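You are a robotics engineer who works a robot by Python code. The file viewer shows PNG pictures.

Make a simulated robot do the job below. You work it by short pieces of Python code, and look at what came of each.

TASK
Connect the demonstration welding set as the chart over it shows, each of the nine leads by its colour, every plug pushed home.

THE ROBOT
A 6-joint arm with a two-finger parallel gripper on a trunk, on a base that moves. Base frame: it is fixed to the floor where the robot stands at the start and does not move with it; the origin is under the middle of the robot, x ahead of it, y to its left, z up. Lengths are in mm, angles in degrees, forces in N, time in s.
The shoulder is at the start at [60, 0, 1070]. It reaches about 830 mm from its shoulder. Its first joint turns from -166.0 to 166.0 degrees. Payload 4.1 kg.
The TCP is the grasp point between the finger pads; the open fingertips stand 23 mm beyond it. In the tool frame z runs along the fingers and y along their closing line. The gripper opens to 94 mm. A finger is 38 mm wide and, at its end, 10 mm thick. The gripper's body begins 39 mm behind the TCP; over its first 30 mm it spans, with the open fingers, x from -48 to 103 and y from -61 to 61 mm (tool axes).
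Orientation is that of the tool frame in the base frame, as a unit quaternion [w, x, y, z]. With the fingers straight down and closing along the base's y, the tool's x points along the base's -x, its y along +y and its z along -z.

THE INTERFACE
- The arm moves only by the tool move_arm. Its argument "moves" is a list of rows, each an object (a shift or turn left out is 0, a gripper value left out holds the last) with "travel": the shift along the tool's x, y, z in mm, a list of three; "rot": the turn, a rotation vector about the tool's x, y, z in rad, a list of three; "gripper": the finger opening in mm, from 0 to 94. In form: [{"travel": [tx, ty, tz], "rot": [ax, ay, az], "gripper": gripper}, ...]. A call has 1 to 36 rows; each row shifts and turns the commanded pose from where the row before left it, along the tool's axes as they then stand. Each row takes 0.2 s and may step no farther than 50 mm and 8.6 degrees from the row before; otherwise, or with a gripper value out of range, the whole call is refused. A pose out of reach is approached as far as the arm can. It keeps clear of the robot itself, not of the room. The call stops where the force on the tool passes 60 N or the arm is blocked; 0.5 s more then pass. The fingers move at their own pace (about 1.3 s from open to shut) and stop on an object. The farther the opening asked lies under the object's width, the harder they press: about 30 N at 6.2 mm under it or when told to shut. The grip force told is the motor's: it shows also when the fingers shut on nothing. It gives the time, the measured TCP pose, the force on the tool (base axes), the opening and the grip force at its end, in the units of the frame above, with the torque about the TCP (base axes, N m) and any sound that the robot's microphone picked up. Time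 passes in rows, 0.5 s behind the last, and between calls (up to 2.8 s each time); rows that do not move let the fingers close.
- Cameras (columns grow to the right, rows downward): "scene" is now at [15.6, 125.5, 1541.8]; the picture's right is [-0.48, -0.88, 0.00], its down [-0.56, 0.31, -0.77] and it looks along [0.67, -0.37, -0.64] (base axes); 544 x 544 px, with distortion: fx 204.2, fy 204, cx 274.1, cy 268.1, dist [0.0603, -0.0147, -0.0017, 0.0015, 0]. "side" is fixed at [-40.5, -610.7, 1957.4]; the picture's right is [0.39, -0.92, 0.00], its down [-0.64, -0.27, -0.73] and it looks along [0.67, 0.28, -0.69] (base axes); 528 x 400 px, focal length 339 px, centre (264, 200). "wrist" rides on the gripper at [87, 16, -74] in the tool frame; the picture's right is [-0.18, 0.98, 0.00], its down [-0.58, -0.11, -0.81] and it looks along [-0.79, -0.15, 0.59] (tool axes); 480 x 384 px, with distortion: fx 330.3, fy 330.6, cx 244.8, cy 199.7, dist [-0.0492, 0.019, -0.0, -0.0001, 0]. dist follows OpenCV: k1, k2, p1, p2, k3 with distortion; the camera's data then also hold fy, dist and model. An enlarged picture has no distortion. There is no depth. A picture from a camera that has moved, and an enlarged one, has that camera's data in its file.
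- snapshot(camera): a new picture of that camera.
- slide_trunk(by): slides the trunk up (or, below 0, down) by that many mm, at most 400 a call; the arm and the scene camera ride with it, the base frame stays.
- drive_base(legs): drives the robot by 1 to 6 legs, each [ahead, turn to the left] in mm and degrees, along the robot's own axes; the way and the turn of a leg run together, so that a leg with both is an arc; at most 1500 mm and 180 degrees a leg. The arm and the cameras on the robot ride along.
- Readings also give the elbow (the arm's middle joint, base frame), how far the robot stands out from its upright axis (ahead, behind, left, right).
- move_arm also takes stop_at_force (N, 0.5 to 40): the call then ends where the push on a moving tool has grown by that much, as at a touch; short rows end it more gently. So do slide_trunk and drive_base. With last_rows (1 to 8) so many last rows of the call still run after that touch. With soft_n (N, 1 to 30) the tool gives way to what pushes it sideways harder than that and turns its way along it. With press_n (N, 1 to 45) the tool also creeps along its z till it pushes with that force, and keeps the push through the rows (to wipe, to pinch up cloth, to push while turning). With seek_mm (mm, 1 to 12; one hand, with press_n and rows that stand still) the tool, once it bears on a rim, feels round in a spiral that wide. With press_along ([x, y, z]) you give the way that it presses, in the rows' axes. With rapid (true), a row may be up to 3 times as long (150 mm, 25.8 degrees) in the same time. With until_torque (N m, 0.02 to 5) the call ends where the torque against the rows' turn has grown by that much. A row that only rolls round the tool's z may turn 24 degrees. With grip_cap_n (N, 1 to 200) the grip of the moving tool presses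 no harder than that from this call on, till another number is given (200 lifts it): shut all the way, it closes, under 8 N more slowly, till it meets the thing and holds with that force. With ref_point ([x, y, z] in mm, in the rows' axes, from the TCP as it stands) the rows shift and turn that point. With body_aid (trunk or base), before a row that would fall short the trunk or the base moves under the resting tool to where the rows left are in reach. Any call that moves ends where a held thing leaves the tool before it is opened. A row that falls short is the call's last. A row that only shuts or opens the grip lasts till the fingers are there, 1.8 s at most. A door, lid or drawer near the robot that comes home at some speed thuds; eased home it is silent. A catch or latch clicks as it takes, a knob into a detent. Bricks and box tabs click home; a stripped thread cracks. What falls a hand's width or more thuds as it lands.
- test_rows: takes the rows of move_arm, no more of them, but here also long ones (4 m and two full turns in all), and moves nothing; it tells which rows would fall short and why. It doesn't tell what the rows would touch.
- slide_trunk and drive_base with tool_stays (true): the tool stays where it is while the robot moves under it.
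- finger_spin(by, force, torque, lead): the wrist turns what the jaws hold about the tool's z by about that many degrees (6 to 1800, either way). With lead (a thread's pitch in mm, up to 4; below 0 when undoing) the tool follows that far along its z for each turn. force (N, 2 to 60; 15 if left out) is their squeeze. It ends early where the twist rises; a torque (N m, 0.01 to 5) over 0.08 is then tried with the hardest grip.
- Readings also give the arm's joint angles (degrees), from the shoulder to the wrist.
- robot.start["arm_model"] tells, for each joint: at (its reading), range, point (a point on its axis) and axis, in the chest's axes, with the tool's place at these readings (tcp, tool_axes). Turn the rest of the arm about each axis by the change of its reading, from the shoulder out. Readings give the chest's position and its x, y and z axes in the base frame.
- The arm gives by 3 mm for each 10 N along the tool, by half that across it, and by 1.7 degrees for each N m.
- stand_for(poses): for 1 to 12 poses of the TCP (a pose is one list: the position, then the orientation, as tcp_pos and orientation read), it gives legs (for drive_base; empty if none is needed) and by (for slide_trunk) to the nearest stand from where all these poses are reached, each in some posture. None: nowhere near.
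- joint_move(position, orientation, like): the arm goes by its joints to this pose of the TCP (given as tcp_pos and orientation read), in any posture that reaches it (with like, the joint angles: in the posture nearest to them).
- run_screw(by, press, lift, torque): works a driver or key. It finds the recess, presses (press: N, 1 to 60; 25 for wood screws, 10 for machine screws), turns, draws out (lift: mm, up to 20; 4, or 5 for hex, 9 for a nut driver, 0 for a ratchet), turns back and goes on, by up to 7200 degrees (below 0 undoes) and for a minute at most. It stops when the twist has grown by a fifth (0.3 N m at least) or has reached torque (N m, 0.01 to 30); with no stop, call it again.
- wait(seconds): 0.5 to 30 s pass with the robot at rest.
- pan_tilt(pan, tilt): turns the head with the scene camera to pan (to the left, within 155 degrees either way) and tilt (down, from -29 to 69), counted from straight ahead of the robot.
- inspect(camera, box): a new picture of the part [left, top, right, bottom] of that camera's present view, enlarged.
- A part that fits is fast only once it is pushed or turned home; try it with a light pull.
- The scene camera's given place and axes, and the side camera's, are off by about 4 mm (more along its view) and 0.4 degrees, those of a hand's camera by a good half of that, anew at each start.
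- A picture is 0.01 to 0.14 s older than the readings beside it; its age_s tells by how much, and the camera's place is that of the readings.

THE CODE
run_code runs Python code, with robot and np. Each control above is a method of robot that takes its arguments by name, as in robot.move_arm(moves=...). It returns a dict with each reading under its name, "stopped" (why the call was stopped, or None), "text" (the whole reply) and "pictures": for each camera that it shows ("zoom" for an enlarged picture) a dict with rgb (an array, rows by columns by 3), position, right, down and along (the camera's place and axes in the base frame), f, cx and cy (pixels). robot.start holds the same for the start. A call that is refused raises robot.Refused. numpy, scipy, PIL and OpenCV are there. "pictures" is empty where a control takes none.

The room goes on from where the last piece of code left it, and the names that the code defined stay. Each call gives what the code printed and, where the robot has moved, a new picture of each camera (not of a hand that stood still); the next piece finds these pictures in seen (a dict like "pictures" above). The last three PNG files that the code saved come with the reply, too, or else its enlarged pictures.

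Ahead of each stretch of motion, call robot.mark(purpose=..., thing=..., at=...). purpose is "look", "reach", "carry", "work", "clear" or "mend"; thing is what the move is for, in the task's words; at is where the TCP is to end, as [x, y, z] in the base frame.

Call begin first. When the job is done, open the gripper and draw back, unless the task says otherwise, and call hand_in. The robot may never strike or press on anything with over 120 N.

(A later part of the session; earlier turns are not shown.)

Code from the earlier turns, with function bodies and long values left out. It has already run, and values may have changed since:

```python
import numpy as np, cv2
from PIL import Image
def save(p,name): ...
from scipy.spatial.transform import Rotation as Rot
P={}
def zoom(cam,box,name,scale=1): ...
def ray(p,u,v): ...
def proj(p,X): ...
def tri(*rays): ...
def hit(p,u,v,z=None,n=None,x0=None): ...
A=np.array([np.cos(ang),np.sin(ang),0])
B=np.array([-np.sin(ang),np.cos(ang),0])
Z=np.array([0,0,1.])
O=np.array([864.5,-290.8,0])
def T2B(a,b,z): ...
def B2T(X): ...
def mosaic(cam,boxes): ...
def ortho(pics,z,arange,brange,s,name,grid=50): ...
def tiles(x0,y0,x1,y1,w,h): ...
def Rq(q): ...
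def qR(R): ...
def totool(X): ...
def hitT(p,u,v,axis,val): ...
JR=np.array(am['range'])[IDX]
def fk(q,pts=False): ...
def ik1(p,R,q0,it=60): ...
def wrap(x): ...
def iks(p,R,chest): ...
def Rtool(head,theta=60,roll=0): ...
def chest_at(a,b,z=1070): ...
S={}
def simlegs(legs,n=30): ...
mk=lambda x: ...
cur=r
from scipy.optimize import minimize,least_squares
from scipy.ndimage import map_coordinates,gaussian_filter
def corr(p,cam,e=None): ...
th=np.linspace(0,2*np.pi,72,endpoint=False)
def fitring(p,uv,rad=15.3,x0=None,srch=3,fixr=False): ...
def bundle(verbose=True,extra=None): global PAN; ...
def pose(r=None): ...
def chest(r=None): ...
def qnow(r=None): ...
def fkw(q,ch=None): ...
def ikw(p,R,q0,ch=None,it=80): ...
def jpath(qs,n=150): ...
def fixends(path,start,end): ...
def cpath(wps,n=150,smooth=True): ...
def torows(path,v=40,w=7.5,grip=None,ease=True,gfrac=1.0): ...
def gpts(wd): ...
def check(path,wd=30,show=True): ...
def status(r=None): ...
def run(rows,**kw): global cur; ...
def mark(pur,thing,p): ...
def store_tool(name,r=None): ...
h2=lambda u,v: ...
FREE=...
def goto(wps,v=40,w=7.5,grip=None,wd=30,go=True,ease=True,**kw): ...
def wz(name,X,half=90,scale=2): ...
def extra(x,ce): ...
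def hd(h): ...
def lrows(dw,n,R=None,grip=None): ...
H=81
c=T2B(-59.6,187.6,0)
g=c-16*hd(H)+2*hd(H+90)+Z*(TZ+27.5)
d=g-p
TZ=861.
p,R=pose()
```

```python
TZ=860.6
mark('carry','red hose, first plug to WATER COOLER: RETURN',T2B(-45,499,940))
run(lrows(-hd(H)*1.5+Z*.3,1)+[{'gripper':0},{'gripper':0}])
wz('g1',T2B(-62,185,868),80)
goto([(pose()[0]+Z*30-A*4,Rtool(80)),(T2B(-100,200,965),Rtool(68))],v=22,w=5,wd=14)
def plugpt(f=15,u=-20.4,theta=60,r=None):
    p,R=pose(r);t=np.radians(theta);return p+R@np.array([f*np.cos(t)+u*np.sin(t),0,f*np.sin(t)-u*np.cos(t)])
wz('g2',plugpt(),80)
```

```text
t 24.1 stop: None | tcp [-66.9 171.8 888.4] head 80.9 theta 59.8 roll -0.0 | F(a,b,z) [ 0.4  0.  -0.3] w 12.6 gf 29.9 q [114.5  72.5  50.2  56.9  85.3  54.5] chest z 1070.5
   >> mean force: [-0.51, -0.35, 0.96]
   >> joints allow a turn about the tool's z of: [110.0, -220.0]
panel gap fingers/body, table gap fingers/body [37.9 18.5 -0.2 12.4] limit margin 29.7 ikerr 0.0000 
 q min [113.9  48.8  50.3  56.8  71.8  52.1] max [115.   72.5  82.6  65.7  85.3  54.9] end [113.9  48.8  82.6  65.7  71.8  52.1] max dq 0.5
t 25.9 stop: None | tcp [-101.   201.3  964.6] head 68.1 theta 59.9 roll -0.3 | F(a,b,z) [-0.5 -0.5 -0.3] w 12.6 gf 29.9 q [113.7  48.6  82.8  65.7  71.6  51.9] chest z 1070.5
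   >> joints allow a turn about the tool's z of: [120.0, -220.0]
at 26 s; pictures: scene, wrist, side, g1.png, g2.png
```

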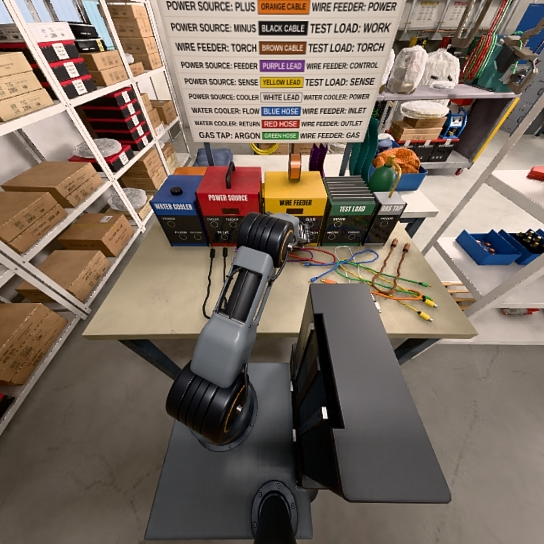

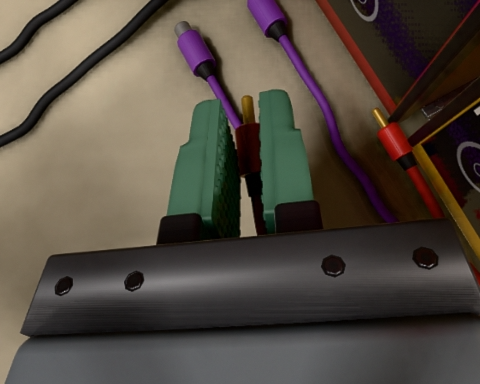

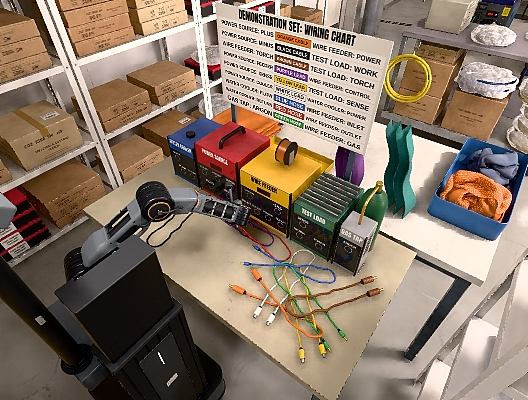

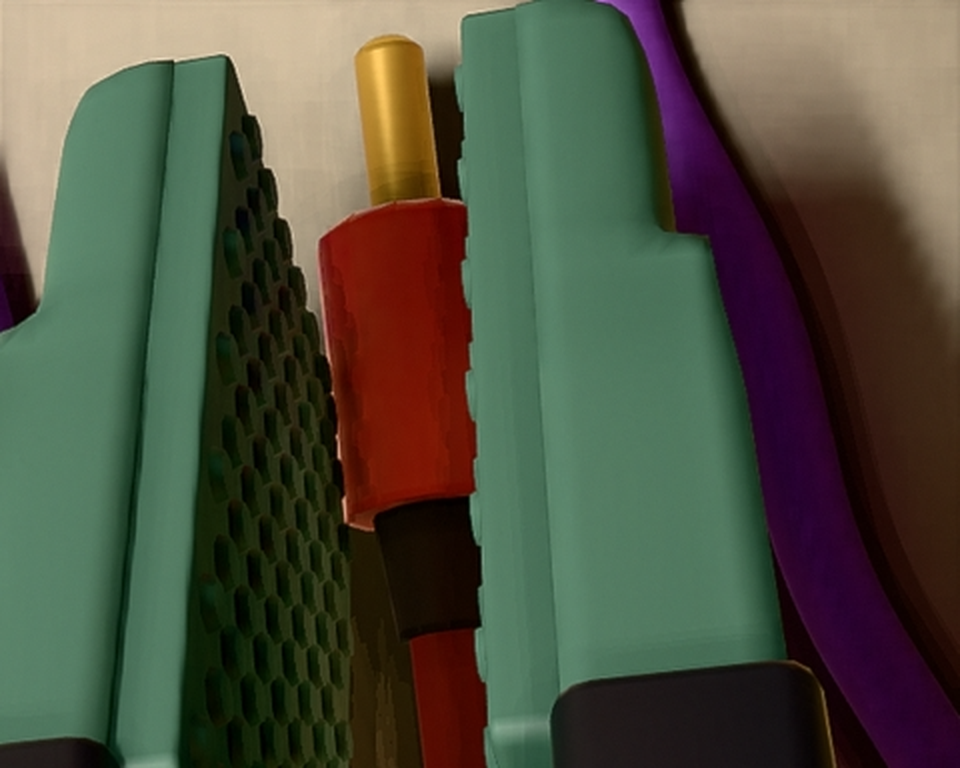

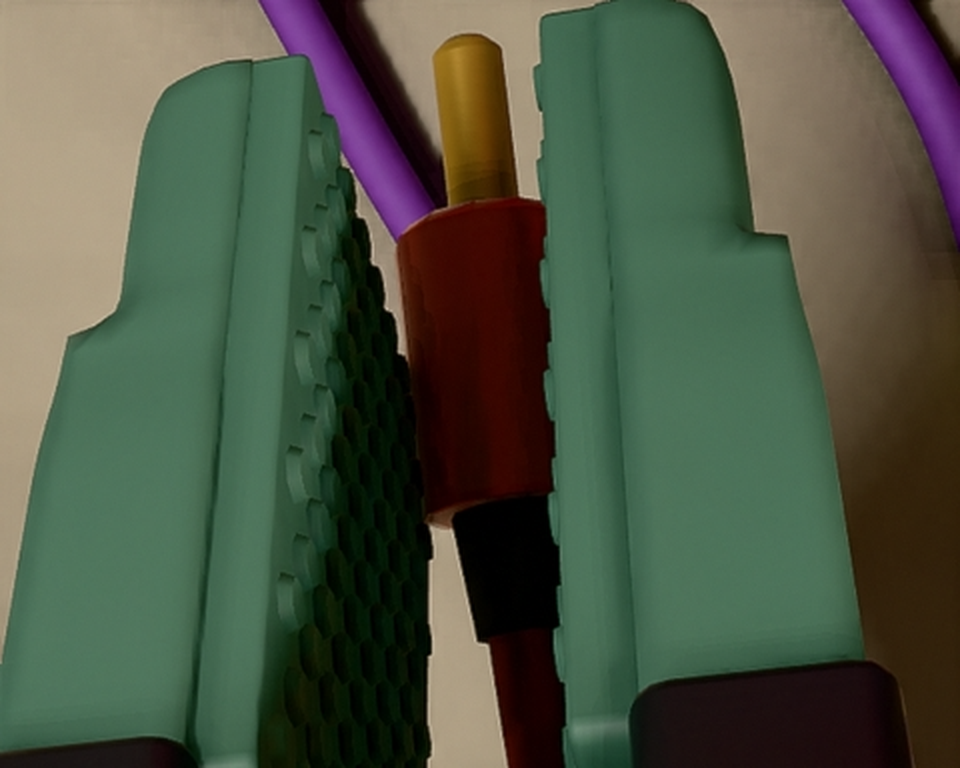

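```python
PM={'hose':dict(r=7,L=21,pr=2.5,pl=14,cl=9,c0=5.5,c1=4.3),'lead':dict(r=9.5,L=28,pr=6,pl=12,cl=9,c0=7,c1=3.6),'cable':dict(r=12,L=42,pr=4.7,pl=17,cl=10,c0=9,c1=5.5)}
ph=np.linspace(0,2*np.pi,40,endpoint=False)
def hulls(p,X,u,m):
    e1=np.cross(u,Z);e1/=np.linalg.norm(e1);e2=np.cross(u,e1);C=np.outer(np.cos(ph),e1)+np.outer(np.sin(ph),e2)
    parts=[[(m['pl'],m['pr']-.7),(m['pl']-.7,m['pr']),(0,m['pr'])],[(0,m['r']-.5),(-.5,m['r']),(-m['L']+.4,m['r']),(-m['L'],m['r']-.4)],[(-m['L'],m['c0']),(-m['L']-m['cl'],m['c1'])]]
    return [cv2.convexHull(proj(p,np.vstack([X+s_*u+r_*C for s_,r_ in pt])).astype(np.float32))[:,0] for pt in parts]
def resamp(hh,n):
    c=np.vstack([hh,hh[:1]]);s=np.r_[0,np.cumsum(np.linalg.norm(np.diff(c,axis=0),axis=1))];t=np.linspace(0,s[-1],n,endpoint=False)
    f=lambda t:np.stack([np.interp(t%s[-1],s,c[:,i]) for i in(0,1)],1)
    q=f(t);d=f(t+1)-f(t-1);d/=np.linalg.norm(d,axis=1)[:,None]+1e-9;return q,np.stack([d[:,1],-d[:,0]],1),s[-1]/n
def occl(p):
    m=np.zeros(p['rgb'].shape[:2],np.uint8)
    if 'tp' not in p: return m
    o=p['wd']/2
    sh=[[(x,s*y,z) for x in(-18.5,18.5) for y,z in((o-.3,23.3),(o+9,23.3),(o+12,5),(o+14,-40),(o-.3,-40))] for s in(-1,1)]+[[(x,y,z) for x in(-28,28) for y in(-46,46) for z in(-38.5,-60)]]
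    for s_ in sh: cv2.fillConvexPoly(m,cv2.convexHull(np.clip(proj(p,p['tp']+np.array(s_)@p['tR'].T),-5000,5000).astype(np.int32)),1)
    return cv2.dilate(m,np.ones((3,3),np.uint8))
def udir(h,pt=0): return hd(h)*np.cos(np.radians(pt))+Z*np.sin(np.radians(pt))
def fitplug(name,cam,kind,X,h,pt=0,free=(0,1,3),srch=3,hs=6,out=None,dims=(),show=True):
    p=corr(P[name],cam);m=dict(PM[kind]);lab=cv2.cvtColor(np.ascontiguousarray(p['rgb']),cv2.COLOR_RGB2LAB).astype(float)*[.6,1,1]
    mmpx=np.linalg.norm(X-p['position'])/p['f'];oc=occl(p).astype(float);Hh,Ww=oc.shape
    def unpack(x):
        mm=dict(m)
        for i,k in enumerate(dims): mm[k]=m[k]+x[5+i]
        return X+x[0]*hd(h)+x[1]*hd(h+90)+x[2]*Z,udir(h+x[3]*3,pt+x[4]*3),mm
    def mk(sig):
        gx=gaussian_filter(lab,(sig,sig,0),order=(0,1,0))*sig;gy=gaussian_filter(lab,(sig,sig,0),order=(1,0,0))*sig
        def cost(x):
            hs_=hulls(p,*unpack(x));tot=0
            for j,n in((0,50),(1,100)):
                q,nr,ds=resamp(hs_[j],n);co=[q[:,1],q[:,0]]
                gg=np.stack([map_coordinates(gx[...,c],co,order=1)*nr[:,0]+map_coordinates(gy[...,c],co,order=1)*nr[:,1] for c in range(3)],1)
                wv=1-map_coordinates(oc,co,order=1,cval=1)
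                if j==0: wv=wv*np.array([cv2.pointPolygonTest(hs_[1],(float(a),float(b)),False)<0 for a,b in q])
                tot+=(np.sqrt(np.linalg.norm(gg,axis=1)+.3)*wv).sum()/(wv.sum()+8)*(1 if j else .5)
            return -tot
        return cost
    x=np.zeros(5+len(dims));fr=list(free)+list(range(5,5+len(dims)))
    c1=mk(max(1,.7/mmpx))
    if srch: x=min((np.r_[i,j,0,k/3,0,np.zeros(len(dims))] for i in np.arange(-srch,srch+.1,1.5) for j in np.arange(-srch,srch+.1,1.5) for k in((-hs,0,hs) if hs else(0,))),key=c1)
    for cst,st in((c1,.8),(mk(max(.8,.2/mmpx)),.25)):
        def f(y): xx=x.copy();xx[fr]=y;return cst(xx)
        s=minimize(f,x[fr],method='Nelder-Mead',options=dict(initial_simplex=x[fr]+np.vstack([np.zeros(len(fr)),np.eye(len(fr))*st]),xatol=.02,fatol=1e-3));x[fr]=s.x
    Xn,u,mm=unpack(x);im=cv2.resize(p['rgb'],None,fx=2,fy=2,interpolation=cv2.INTER_CUBIC)
    for hh in hulls(p,Xn,u,mm): cv2.polylines(im,[((hh*2+.5)*16).astype(np.int32)],True,(0,255,255),1,cv2.LINE_AA,4)
    Image.fromarray(im).save((out or name)+'.png')
    if show: print(name,'barrel front',B2T(Xn),'head %.1f pitch %.1f score %.2f'%(h+x[3]*3,pt+x[4]*3,-s.fun),{k:round(float(mm[k]),2) for k in dims})
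    return Xn,h+x[3]*3,pt+x[4]*3
X,h_,_=fitplug('w3a','wrist','hose',T2B(-58,198,TZ+7),81,dims=('r','L','pl','pr'))
X,h_,_=fitplug('g1','wrist','hose',T2B(-62,198,TZ+7),81)
def inhand(name,X,h,pt=0):
    p=P[name];return p['tR'].T@(X-p['tp']),p['tR'].T@udir(h,pt)
HX,HU=inhand('g1',X,h_);print(np.round(HX,2).tolist(),np.round(HU,3).tolist(),'front ahead of TCP',HX@HU)
p=P['g2'];X2,h2_,_=fitplug('g2','wrist','hose',p['tp']+p['tR']@HX,68+h_-81,srch=0);print(np.round(inhand('g2',X2,h2_)[0],2).tolist())
```

```text
w3a barrel front [-58.2 197.5 867.6] head 80.6 pitch 0.0 score 5.14 {'r': 6.97, 'L': 18.37, 'pl': 14.18, 'pr': 2.57}
g1 barrel front [-63.9 197.7 867.6] head 83.4 pitch 0.0 score 3.70 {}
[-4.91, -1.17, 32.96] [0.502, -0.044, 0.864] front ahead of TCP 26.05729726191423
g2 barrel front [-91.2 225.5 943.8] head 73.6 pitch 0.0 score 3.33 {}
[-4.91, 0.05, 32.97]
at 26 s; pictures: w3a.png, g1.png, g2.png
```

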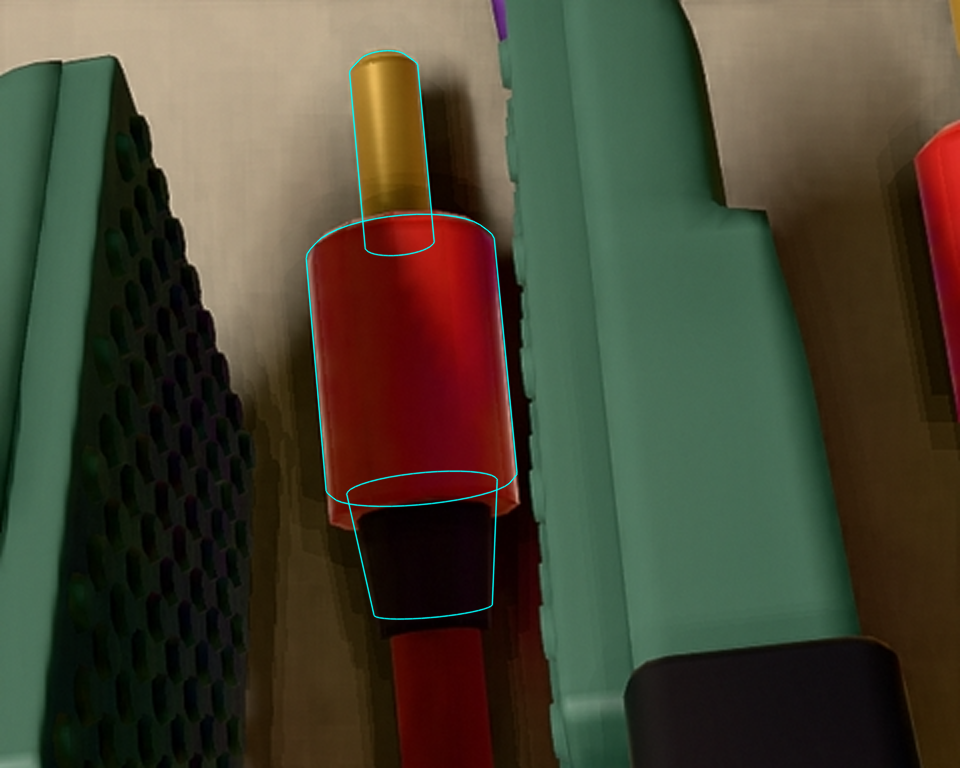

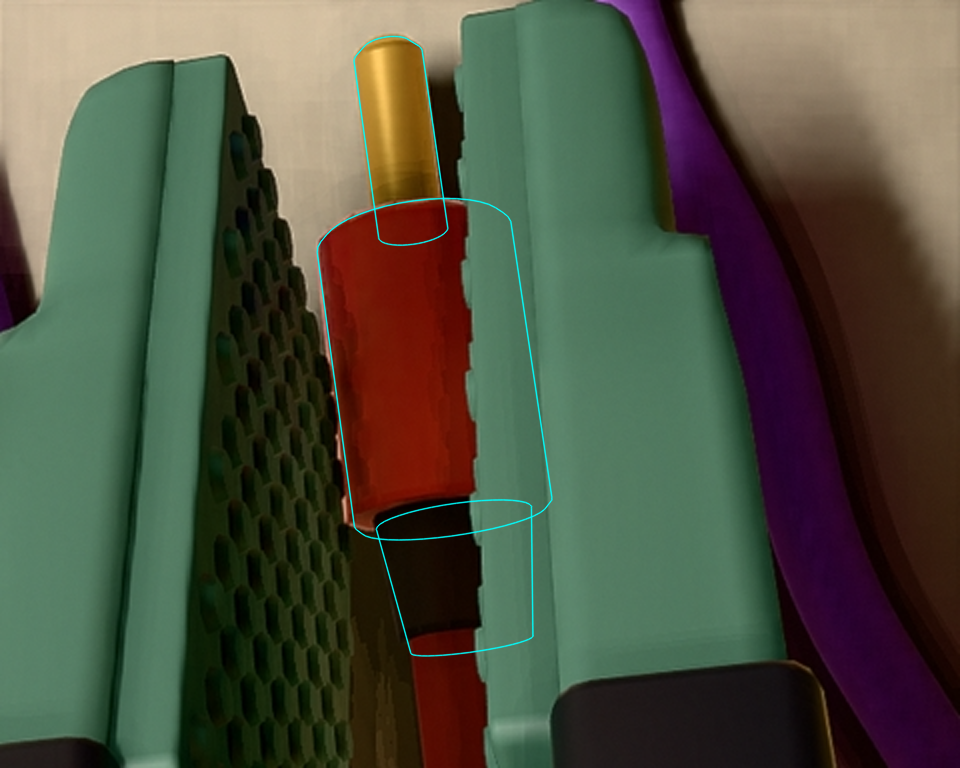

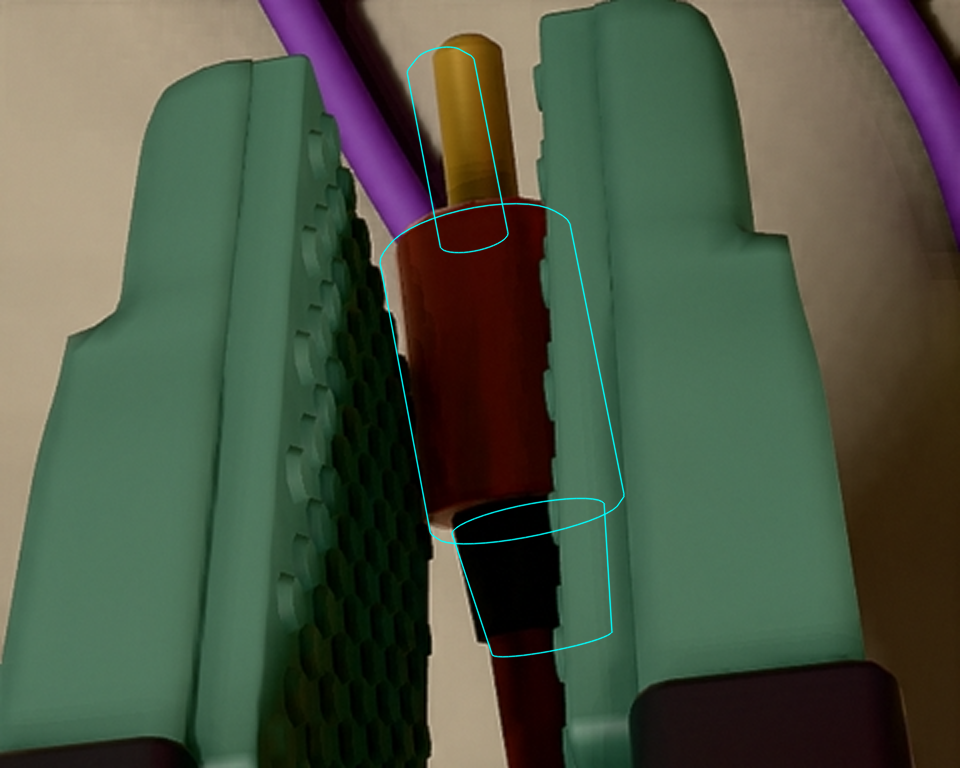

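```python
PM['hose']['L']=20
def fitring2(p,X0,srch=3,out=None):
    rng=np.linalg.norm(X0-p['position']);mmpx=rng/p['f'];oc=occl(p).astype(float)
    gray=p['rgb'].astype(float).min(2)
    def pts(x,rr): return proj(p,X0+np.outer(x[0]+rr*np.cos(th),B)+np.outer(x[1]+rr*np.sin(th),Z))
    def mk(sig,dl):
        g=gaussian_filter(gray,sig)
        def val(x,rr): q=pts(x,rr);return map_coordinates(g,[q[:,1],q[:,0]],order=1,mode='nearest')
        def cost(x):
            q=pts(x,x[2]);wv=1-map_coordinates(oc,[q[:,1],q[:,0]],order=1,cval=1)
            ri,ro=x[2]-x[3],x[2]+x[3]
            e=np.clip(val(x,ri+dl)-val(x,ri-dl),-5,300)+np.clip(val(x,ro-dl)-val(x,ro+dl),-5,300)
            return -(e*wv).sum()/(wv.sum()+6)
        return cost
    c1=mk(max(.8,.4/mmpx),.8);x=np.array(min(([i,j,rr,1.] for i in np.arange(-srch,srch+.1,1) for j in np.arange(-srch,srch+.1,1) for rr in(13.4,14,14.6)),key=c1))
    for cst,st in((c1,.5),(mk(max(.8,.15/mmpx),.2),.15)):
        n=4 if mmpx<.3 else 3
        s=minimize(lambda y:cst(np.r_[y,x[n:]]),x[:n],method='Nelder-Mead',options=dict(initial_simplex=x[:n]+np.vstack([np.zeros(n),np.eye(n)*st]),xatol=.005,fatol=.005));x[:n]=s.x
    C=X0+x[0]*B+x[1]*Z
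    if out:
        im=cv2.resize(p['rgb'],None,fx=2,fy=2,interpolation=cv2.INTER_CUBIC)
        for rr in(x[2]-x[3],x[2]+x[3],.3): cv2.polylines(im,[((pts(x,rr)*2+.5)*16).astype(np.int32)],True,(0,255,255),1,cv2.LINE_AA,4)
        Image.fromarray(im).save(out+'.png')
    return C,x[2],x[3],-s.fun
def ring3d(name,k,cam='wrist',R=14.,out=None,srch=3):
    p=corr(P[name],cam);C,rr,hw,sc_=fitring2(p,T2B(*S[k]),srch,out);o=p['position'];X=o+(C-o)*R/rr
    print(name,k,'on plane',B2T(C),'r %.2f hw %.2f score %.0f'%(rr,hw,sc_),'by size',B2T(X));return C,X,proj(p,C),rr/np.linalg.norm(C-o)
for nm,k,cam in(('w1b','PS.MINUS','wrist'),('w2b','WF.INLET','wrist'),('w3b','WF.INLET','wrist'),('d2','WF.INLET','side'),('d1','WC.RETURN','side'),('e1','WC.RETURN','scene')): ring3d(nm,k,cam)
HN=.5
def tipt(HX,HU,kind): return HX+HU*PM[kind]['pl']
def insR(HU,roll=0,pt=0):
    Rn=Rtool(HN,np.degrees(np.arctan2(HU[2],HU[0])),0);u=Rn@HU;n=udir(HN,pt);ax=np.cross(u,n)
    return Rot.from_rotvec(hd(HN)*np.radians(roll)).as_matrix()@Rot.from_rotvec(ax/ (np.linalg.norm(ax)+1e-12)*np.arcsin(np.linalg.norm(ax))).as_matrix()@Rn
HU=np.array([.502,-.03,.864]);HU/=np.linalg.norm(HU)
Ri=insR(HU);pre=(T2B(*S['WC.RETURN'])-hd(HN)*14-Ri@tipt(HX,HU,'hose'),Ri);print(B2T(pre[0]),iks(*pre,chest()))
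qa,_=ikw(T2B(-170,300,985),Rtool(45),qnow());qb=[q for q in iks(T2B(-150,490,975),Rtool(0),chest()) if q[3]>0][0];qc=[q for q in iks(*pre,chest()) if q[3]>0][0]
print(qa,qb,qc)
path=fixends(jpath([qnow(),qa,qb,qc]),pose(),pre);check(path,14);rows=torows(path,32,6.5);print(len(rows));print(np.array([np.r_[B2T(p),np.degrees(np.arcsin((R@HU)[2]))] for p,R in path[::12]]))
print(robot.test_rows(moves=rows)['text'])
```

```text
w1b PS.MINUS on plane [ -8.5 269.6 918.6] r 13.72 hw 1.00 score 51 by size [ -5.2 271.7 913.9]
w2b WF.INLET on plane [ -7.5 163.  919.2] r 13.61 hw 1.23 score 70 by size [ -6.1 163.8 915.5]
w3b WF.INLET on plane [ -7.5 163.5 918.8] r 13.54 hw 1.20 score 83 by size [ -6.  164.  915.8]
d2 WF.INLET on plane [ -7.5 163.  919.2] r 13.82 hw 1.00 score 37 by size [  2.9 172.5 905.4]
d1 WC.RETURN on plane [-10.6 498.7 919.2] r 13.86 hw 1.00 score 24 by size [ -2.5 509.6 908.4]
e1 WC.RETURN on plane [-10.6 498.8 919.1] r 13.90 hw 1.00 score 31 by size [ -5.2 501.4 914.6]
[-64.7 497.9 939.9] [array([  62.3,   44.8,   95.9, -122.2,   29.9,  -38.3]), array([ 62.3,  44.8,  95.9,  57.8, -29.9, 141.7])]
[102.6  25.3 122.1  99.6  47.7  37.9] [ 58.   30.2 115.6  54.8 -34.4 148. ] [ 62.3  44.8  95.9  57.8 -29.9 141.7]
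panel gap fingers/body, table gap fingers/body [28.8 59.5 30.8 64. ] limit margin 24.0 ikerr 0.0000 
 q min [ 58.   25.3  83.   54.8 -34.4  37.7] max [113.8  48.6 122.2  99.7  71.6 148. ] end [ 62.3  44.8  95.9  57.8 -29.9 141.7] max dq 15.1
22
[[-101.   201.3  964.6    0.1]
 [-118.8  242.2  990.8    5.7]
 [-147.8  273.2  998.7    6.3]
 [-169.6  294.8  989.3    2.1]
 [-171.2  313.2  969.6   -5.5]
 [-176.9  336.2  945.6  -15.7]
 [-182.3  357.8  927.3  -24.8]
 [-181.   379.4  922.6  -27.5]
 [-172.9  406.7  932.4  -21.9]
 [-163.6  440.3  950.9  -12.1]
 [-157.   472.   968.3   -3.7]
 [-150.6  489.6  975.     0.1]
 [ -96.8  498.6  955.7    0.4]]
every row is in reach
at 26 s; pictures: scene, wrist, side
```

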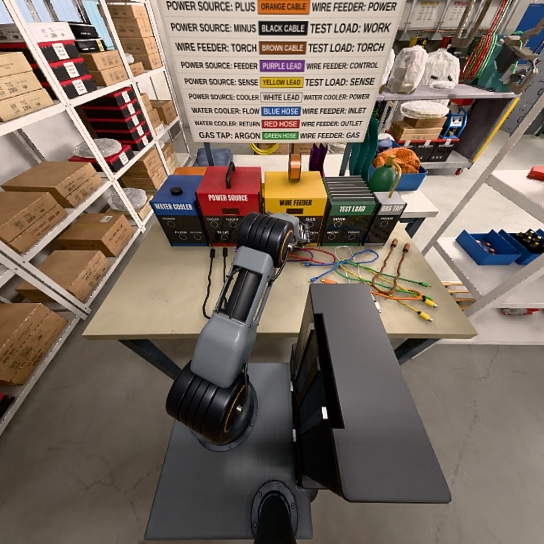

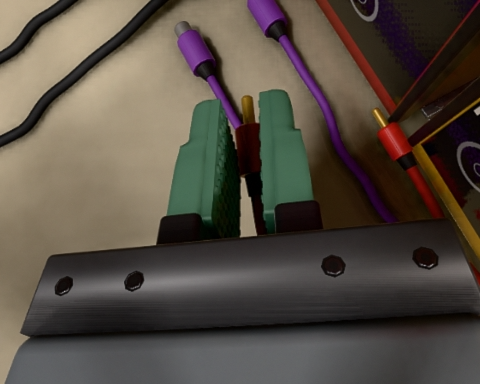

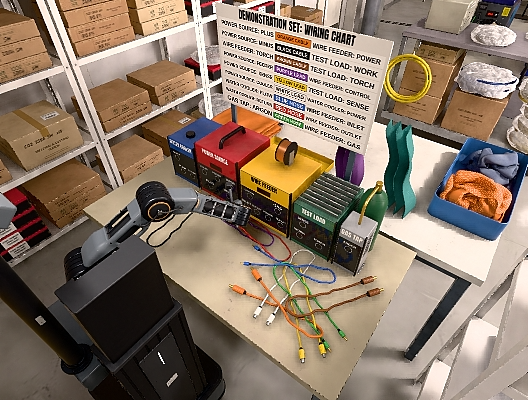

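```python
from scipy.interpolate import PchipInterpolator
def pick_sol(p,R,qref,ch=None,sign=None):
    sol=iks(p,R,ch or chest())
    if sign is not None: sol=[q for q in sol if np.sign(q[3])==sign]
    assert sol,('no ik',B2T(p))
    return min(sol,key=lambda q:np.abs(q-qref)[3:].sum())
def hpath(wps,n=160,sign=None,ch=None,q0=None,start=None):
    ch=ch or chest();cp,cR=ch;st=start or pose();q=ikw(*st,qnow() if q0 is None else q0,ch)[0]
    ps=[st[0]];keys=[(0,q.copy())]
    for i,wp in enumerate(wps):
        ps.append(wp[0])
        if wp[1] is not None: keys.append((i+1,pick_sol(wp[0],wp[1],keys[-1][1],ch,wp[2] if len(wp)>2 else sign)))
    ps=np.array(ps);d=np.linalg.norm(np.diff(ps,axis=0),axis=1)+1e-3;s=np.r_[0,np.cumsum(d)];ss=np.linspace(0,s[-1],n)
    pp=PchipInterpolator(s,ps)(ss);ww=PchipInterpolator([s[i] for i,_ in keys],np.array([k[3:] for _,k in keys]))(ss);out=[];qs=[]
    for p,w_ in zip(pp,ww):
        q[3:]=w_;pl=cR.T@(p-cp)
        for _ in range(30):
            f,R,o,ax=fk(q,True);e=pl-f
            if np.linalg.norm(e)<.01: break
            J=np.cross(ax[:3],f-o[:3]).T;dq=np.linalg.solve(J.T@J+10*np.eye(3),J.T@e);q[:3]+=np.degrees(dq*min(1,.2/np.abs(dq).max()))
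        out.append((cp+cR@f,cR@R));qs.append(q.copy())
    return out,np.array(qs)
def chk(path,qs,wd=30):
    m=np.full(4,1e9);f,b=gpts(wd)
    for p,R in path:
        for j,g in enumerate((f,b)):
            X=p+g@R.T;bb=(X-O)@B;a=(X-O)@A-PAN[0]-PAN[1]*bb/1000;lo=(X[:,2]<1150)&(bb>-372)&(bb<630)
            if lo.any(): m[j]=min(m[j],(-a[lo]).min())
            m[2+j]=min(m[2+j],X[:,2].min()-TZ)
    print('panel gap f/b, table gap f/b',m,'limit margin %.1f'%min((qs-JR[:,0]).min(),(JR[:,1]-qs).min()),'j1 max %.0f'%qs[:,0].max(),'end q',qs[-1]);return m
def hgo(wps,v=35,w=7,grip=None,wd=30,go=True,sign=None,show=False,**kw):
    path,qs=hpath(wps,sign=sign);m=chk(path,qs,wd);rows=torows(path,v,w,grip)
    if show: print(np.array([np.r_[B2T(p),np.degrees(np.arccos(-R[2,2])),q] for (p,R),q in list(zip(path,qs))[::16]]))
    t=robot.test_rows(moves=rows[:36])['text']
    if 'every row' not in t: print(len(rows),t);return None
    if go:
        assert m[:2].min()>0 and m[2:].min()>-1
        return run(rows,**kw)
    print(len(rows),'rows ok')
S['WC.RETURN'][2]=918.3
pre=(T2B(*S['WC.RETURN'])-hd(HN)*14-Ri@tipt(HX,HU,'hose'),Ri)
mark('carry','red hose, first plug to WATER COOLER: RETURN',pre[0])
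hgo([(T2B(-175,320,985),None),(T2B(-175,450,975),None),(pre[0]-hd(HN)*45+Z*8,Ri),pre],v=32,sign=1,wd=14,show=True)
def hz(name,half=105,f=32): return wz(name,plugpt(f),half)
hz('i1');C,X,uv,ang_=ring3d('i1','WC.RETURN',R=13.75,out='a')
```

```text
panel gap f/b, table gap f/b [24.1 55.  50.5 63.1] limit margin 20.4 j1 max 114 end q [ 62.3  44.9  95.8  57.7 -29.9 141.8]
[[-101.   201.3  964.6   59.9  113.8   48.6   83.    65.7   71.6   51.6]
 [-130.1  233.   974.    44.4  107.6   33.   101.9   62.7   47.9   74. ]
 [-152.9  266.6  980.9   36.6   99.2   23.   113.9   60.3   27.5   93. ]
 [-169.3  302.1  984.5   36.5   89.9   17.5  121.5   58.5   10.2  108.7]
 [-179.4  340.9  984.7   40.6   80.7   16.   125.6   57.3   -4.   121.4]
 [-183.5  386.4  982.4   45.9   71.8   17.6  126.5   56.5  -15.3  131.3]
 [-181.   428.6  978.5   50.8   64.9   21.1  124.8   56.   -23.8  138.6]
 [-170.3  457.4  972.6   54.8   61.    25.5  121.3   55.7  -29.5  143.4]
 [-140.1  483.3  958.    57.9   59.5   33.   113.5   55.7  -32.8  146. ]
 [-102.7  499.   945.4   60.1   59.9   40.   104.3   55.7  -33.4  146.5]]
t 30.6 stop: None | tcp [-62.9 497.3 939.3] head -1.1 theta 59.8 roll 0.2 | F(a,b,z) [-0.3  0.4  0.2] w 12.6 gf 30.0 q [ 62.4  45.1  95.3  58.  -29.6 141.3] chest z 1070.5
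   >> joints allow a turn about the tool's z of: [30.0, -310.0]
i1 WC.RETURN on plane [-10.6 498.6 923.7] r 13.27 hw 1.23 score 79 by size [ -8.  499.2 919. ]
at 31 s; pictures: scene, wrist, side, i1.png, a.png
```

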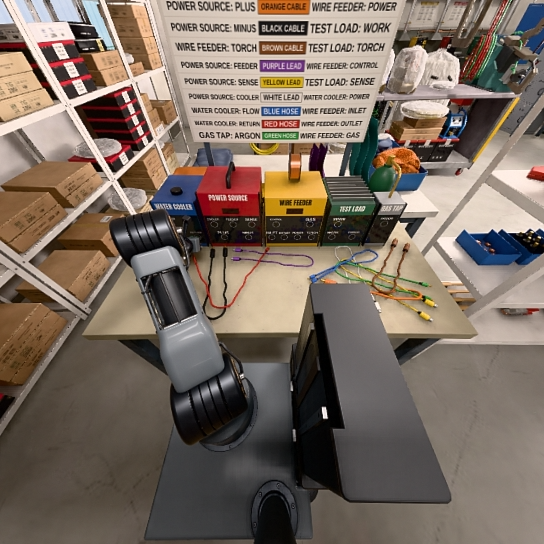

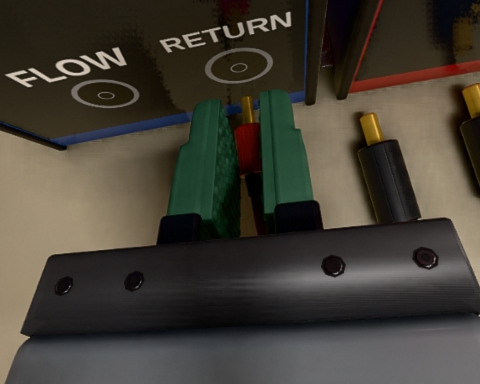

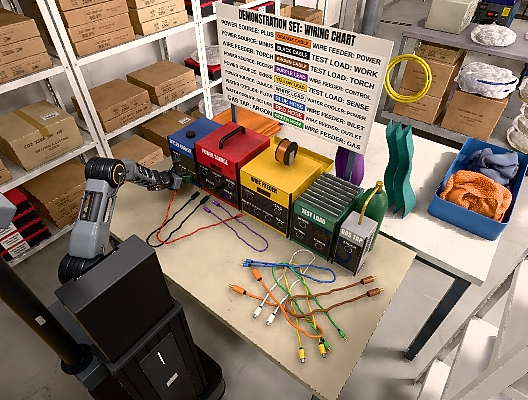

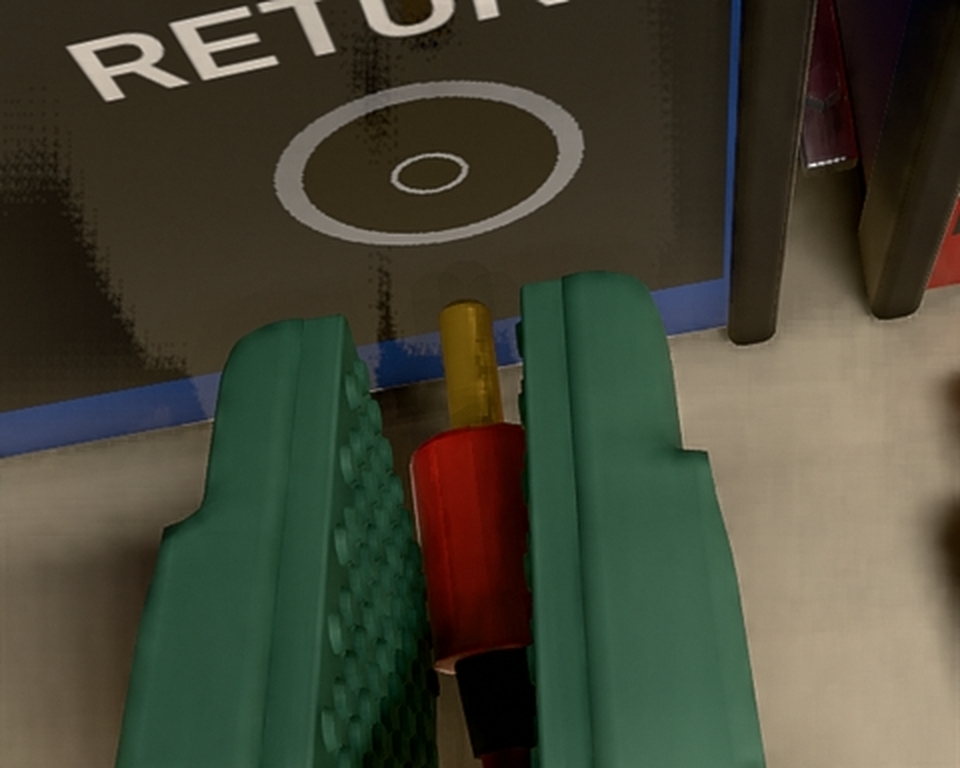

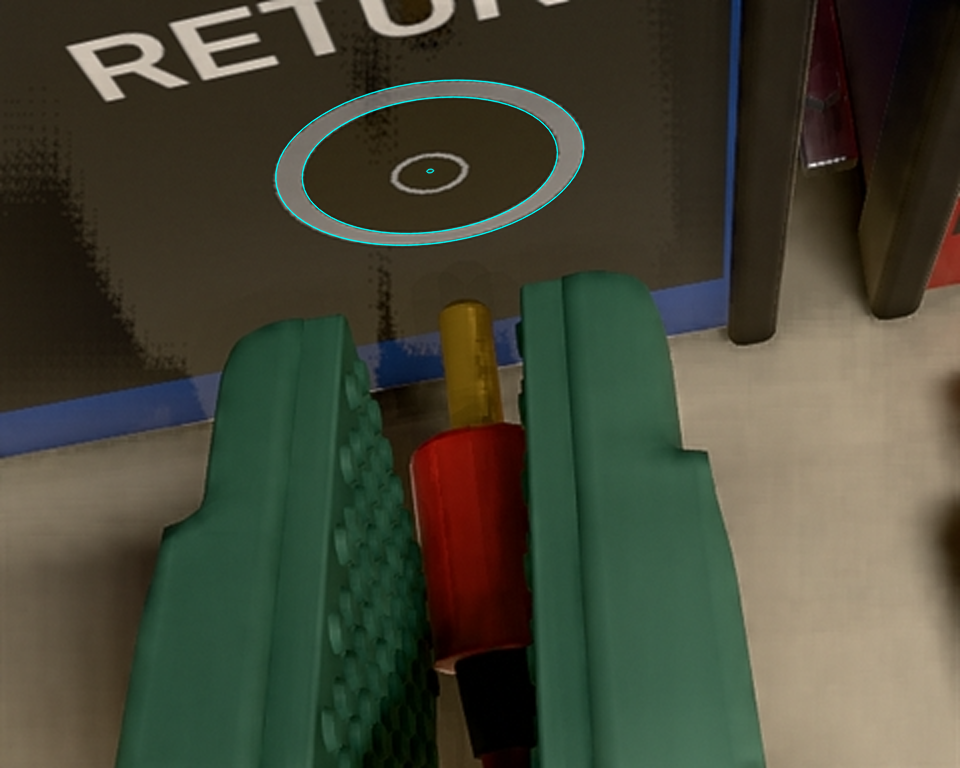

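```python
HN=.2;KIND='hose'
SK=X.copy();SK[2]=918.6
def tipnow(r=None):
    p,R=pose(r);return p+R@tipt(HX,HU,KIND)
def rel(r=None):
    d=tipnow(r)-SK;return np.array([d@hd(HN),d@hd(HN+90),d[2]])
print('tip rel',rel())
mark('work','red hose, first plug into WATER COOLER: RETURN',pose()[0]+hd(HN)*27)
d=rel();run(lrows(hd(HN)*(-4-d[0])-hd(HN+90)*d[1]-Z*d[2],2));print('tip rel',rel())
d=rel();run(lrows(hd(HN)*1.5-hd(HN+90)*d[1]-Z*d[2],1)+lrows(hd(HN)*(10-d[0]-1.5),8),stop_at_force=6);print('tip rel',rel())
hz('i2')
```

```text
tip rel [-14.9  -1.   -0.1]
t 31.7 stop: None | tcp [-52.  496.8 940.1] head -1.1 theta 59.8 roll 0.2 | F(a,b,z) [ 0.5  0.2 -0.1] w 12.6 gf 30.0 q [ 63.   46.4  92.6  59.4 -28.5 139.3] chest z 1070.5
   >> joints allow a turn about the tool's z of: [30.0, -310.0]
tip rel [-4.  -1.5  0.7]
t 33.8 stop: None | tcp [-41.4 499.4 939.8] head -1.2 theta 59.6 roll 0.0 | F(a,b,z) [-3.4  0.4 -0.2] w 12.6 gf 30.2 q [ 63.4  47.9  89.6  61.6 -27.4 136.5] chest z 1070.5
   >> joints allow a turn about the tool's z of: [30.0, -310.0]
tip rel [6.5 1.  0.2]
at 34 s; pictures: scene, wrist, side, i2.png
```

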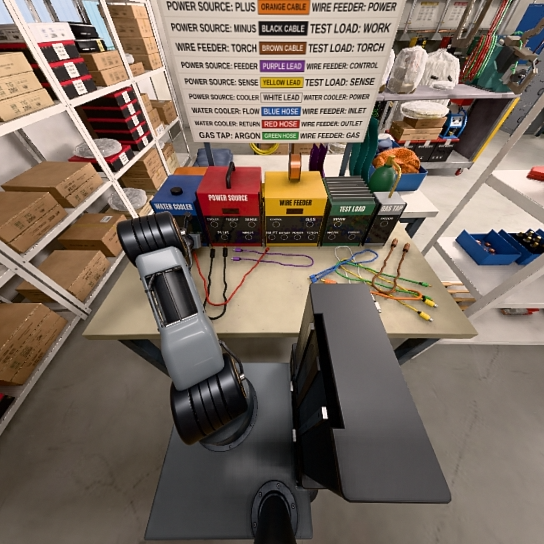

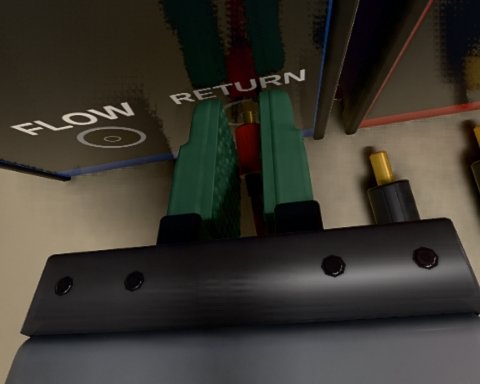

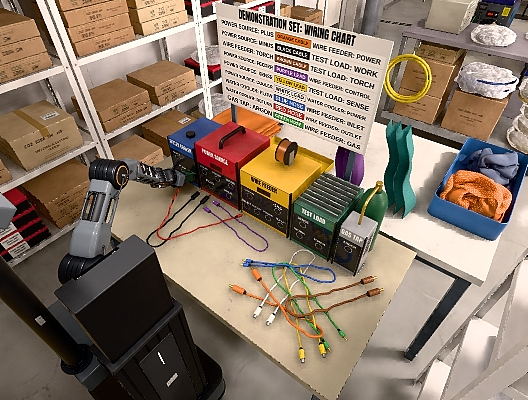

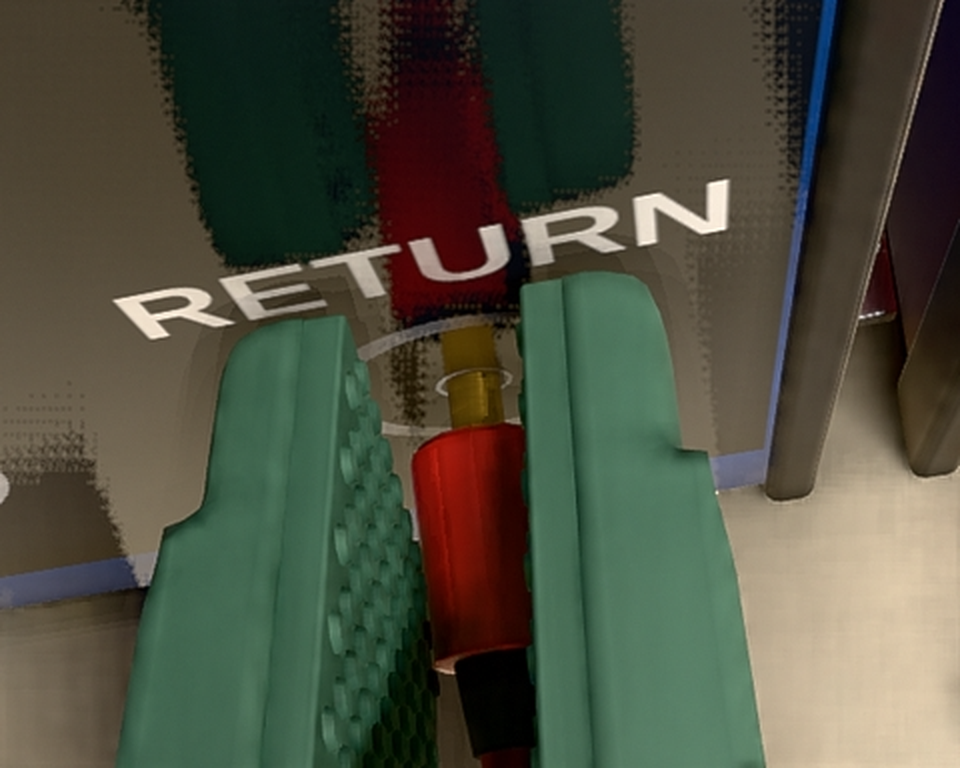

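```python
def pushpath(adv,piv,back=15.5,n=40,lat=(0,0)):
    p,R=pose();cpt=HX-HU*back;c0=p+R@cpt;out=[]
    for t in np.linspace(0,1,n):
        Rn=R@Rot.from_rotvec([0,np.radians(piv)*min(1,t*1.15),0]).as_matrix()
        out.append((c0+(hd(HN)*adv+hd(HN+90)*lat[0]+Z*lat[1])*t-Rn@cpt,Rn))
    return out
pth=pushpath(9,9);print(np.degrees(np.arccos(-pth[-1][1][2,2])))
def depth(back=15.5):
    p,R=pose();d=p+R@(HX-HU*back)-SK;return np.array([d@hd(HN)+back+PM[KIND]['pl'],d@hd(HN+90),d[2]])
run(torows(pth,1.5,1.3,ease=False),stop_at_force=22);print('depth',depth(),cur['torque'])
hz('i3')
```

```text
68.59830980405253
t 35.6 stop: None | tcp [-40.6 500.  936.5] head -1.2 theta 67.8 roll -0.1 | F(a,b,z) [-18.2  -2.2   0.3] w 12.6 gf 30.2 q [ 62.8  50.1  91.1  48.4 -36.7 149.5] chest z 1070.2
   >> joints allow a turn about the tool's z of: [20.0, -320.0]
depth [10.3  1.3 -1.2] [0.1, 0.4, -0.02]
at 36 s; pictures: scene, wrist, side, i3.png
```

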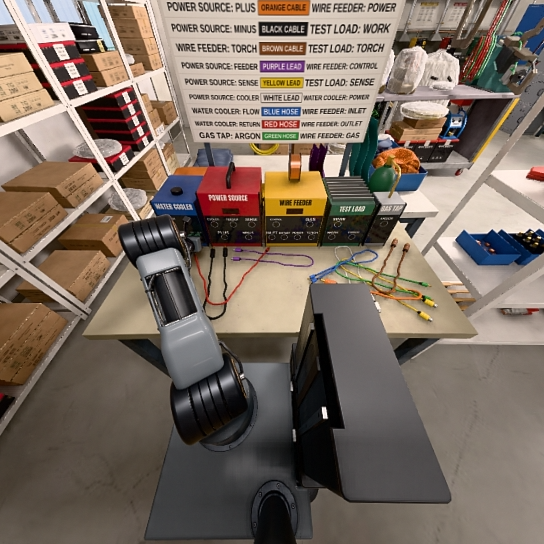

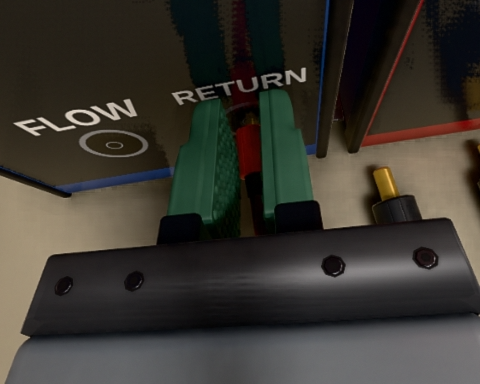

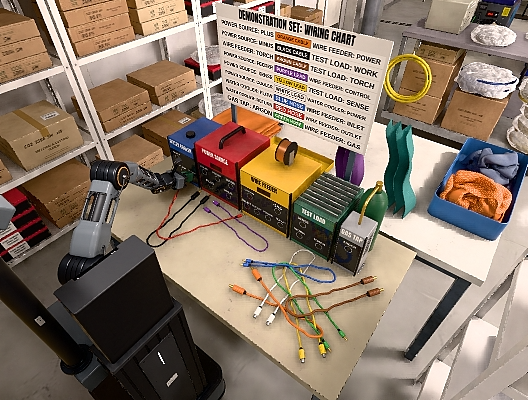

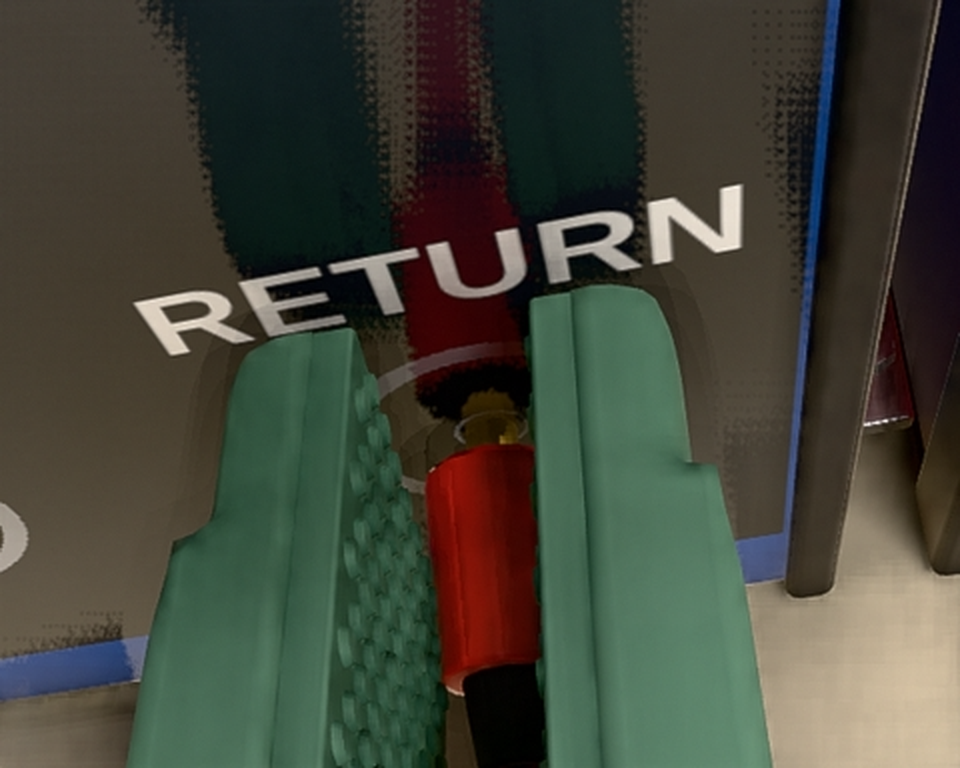

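```python
zoom('side',[165,160,205,195],'c',2)
run(lrows(hd(HN)*3.5-hd(HN+90)*.6+Z*.3,3),stop_at_force=14);print('depth',depth(),cur['torque'])
hz('i4',60)
```

```text
t 36.5 stop: None | tcp [-38.9 499.6 936.5] head -1.3 theta 68.1 roll -0.0 | F(a,b,z) [-20.   -0.1  -0.6] w 12.6 gf 30.2 q [ 63.   50.4  90.5  48.  -36.4 149.6] chest z 1070.1
   >> joints allow a turn about the tool's z of: [20.0, -320.0]
   >> heard: snap
depth [12.   0.9 -1.2] [0.05, 0.21, 0.1]
at 37 s; pictures: scene, wrist, side, c.png, i4.png
```

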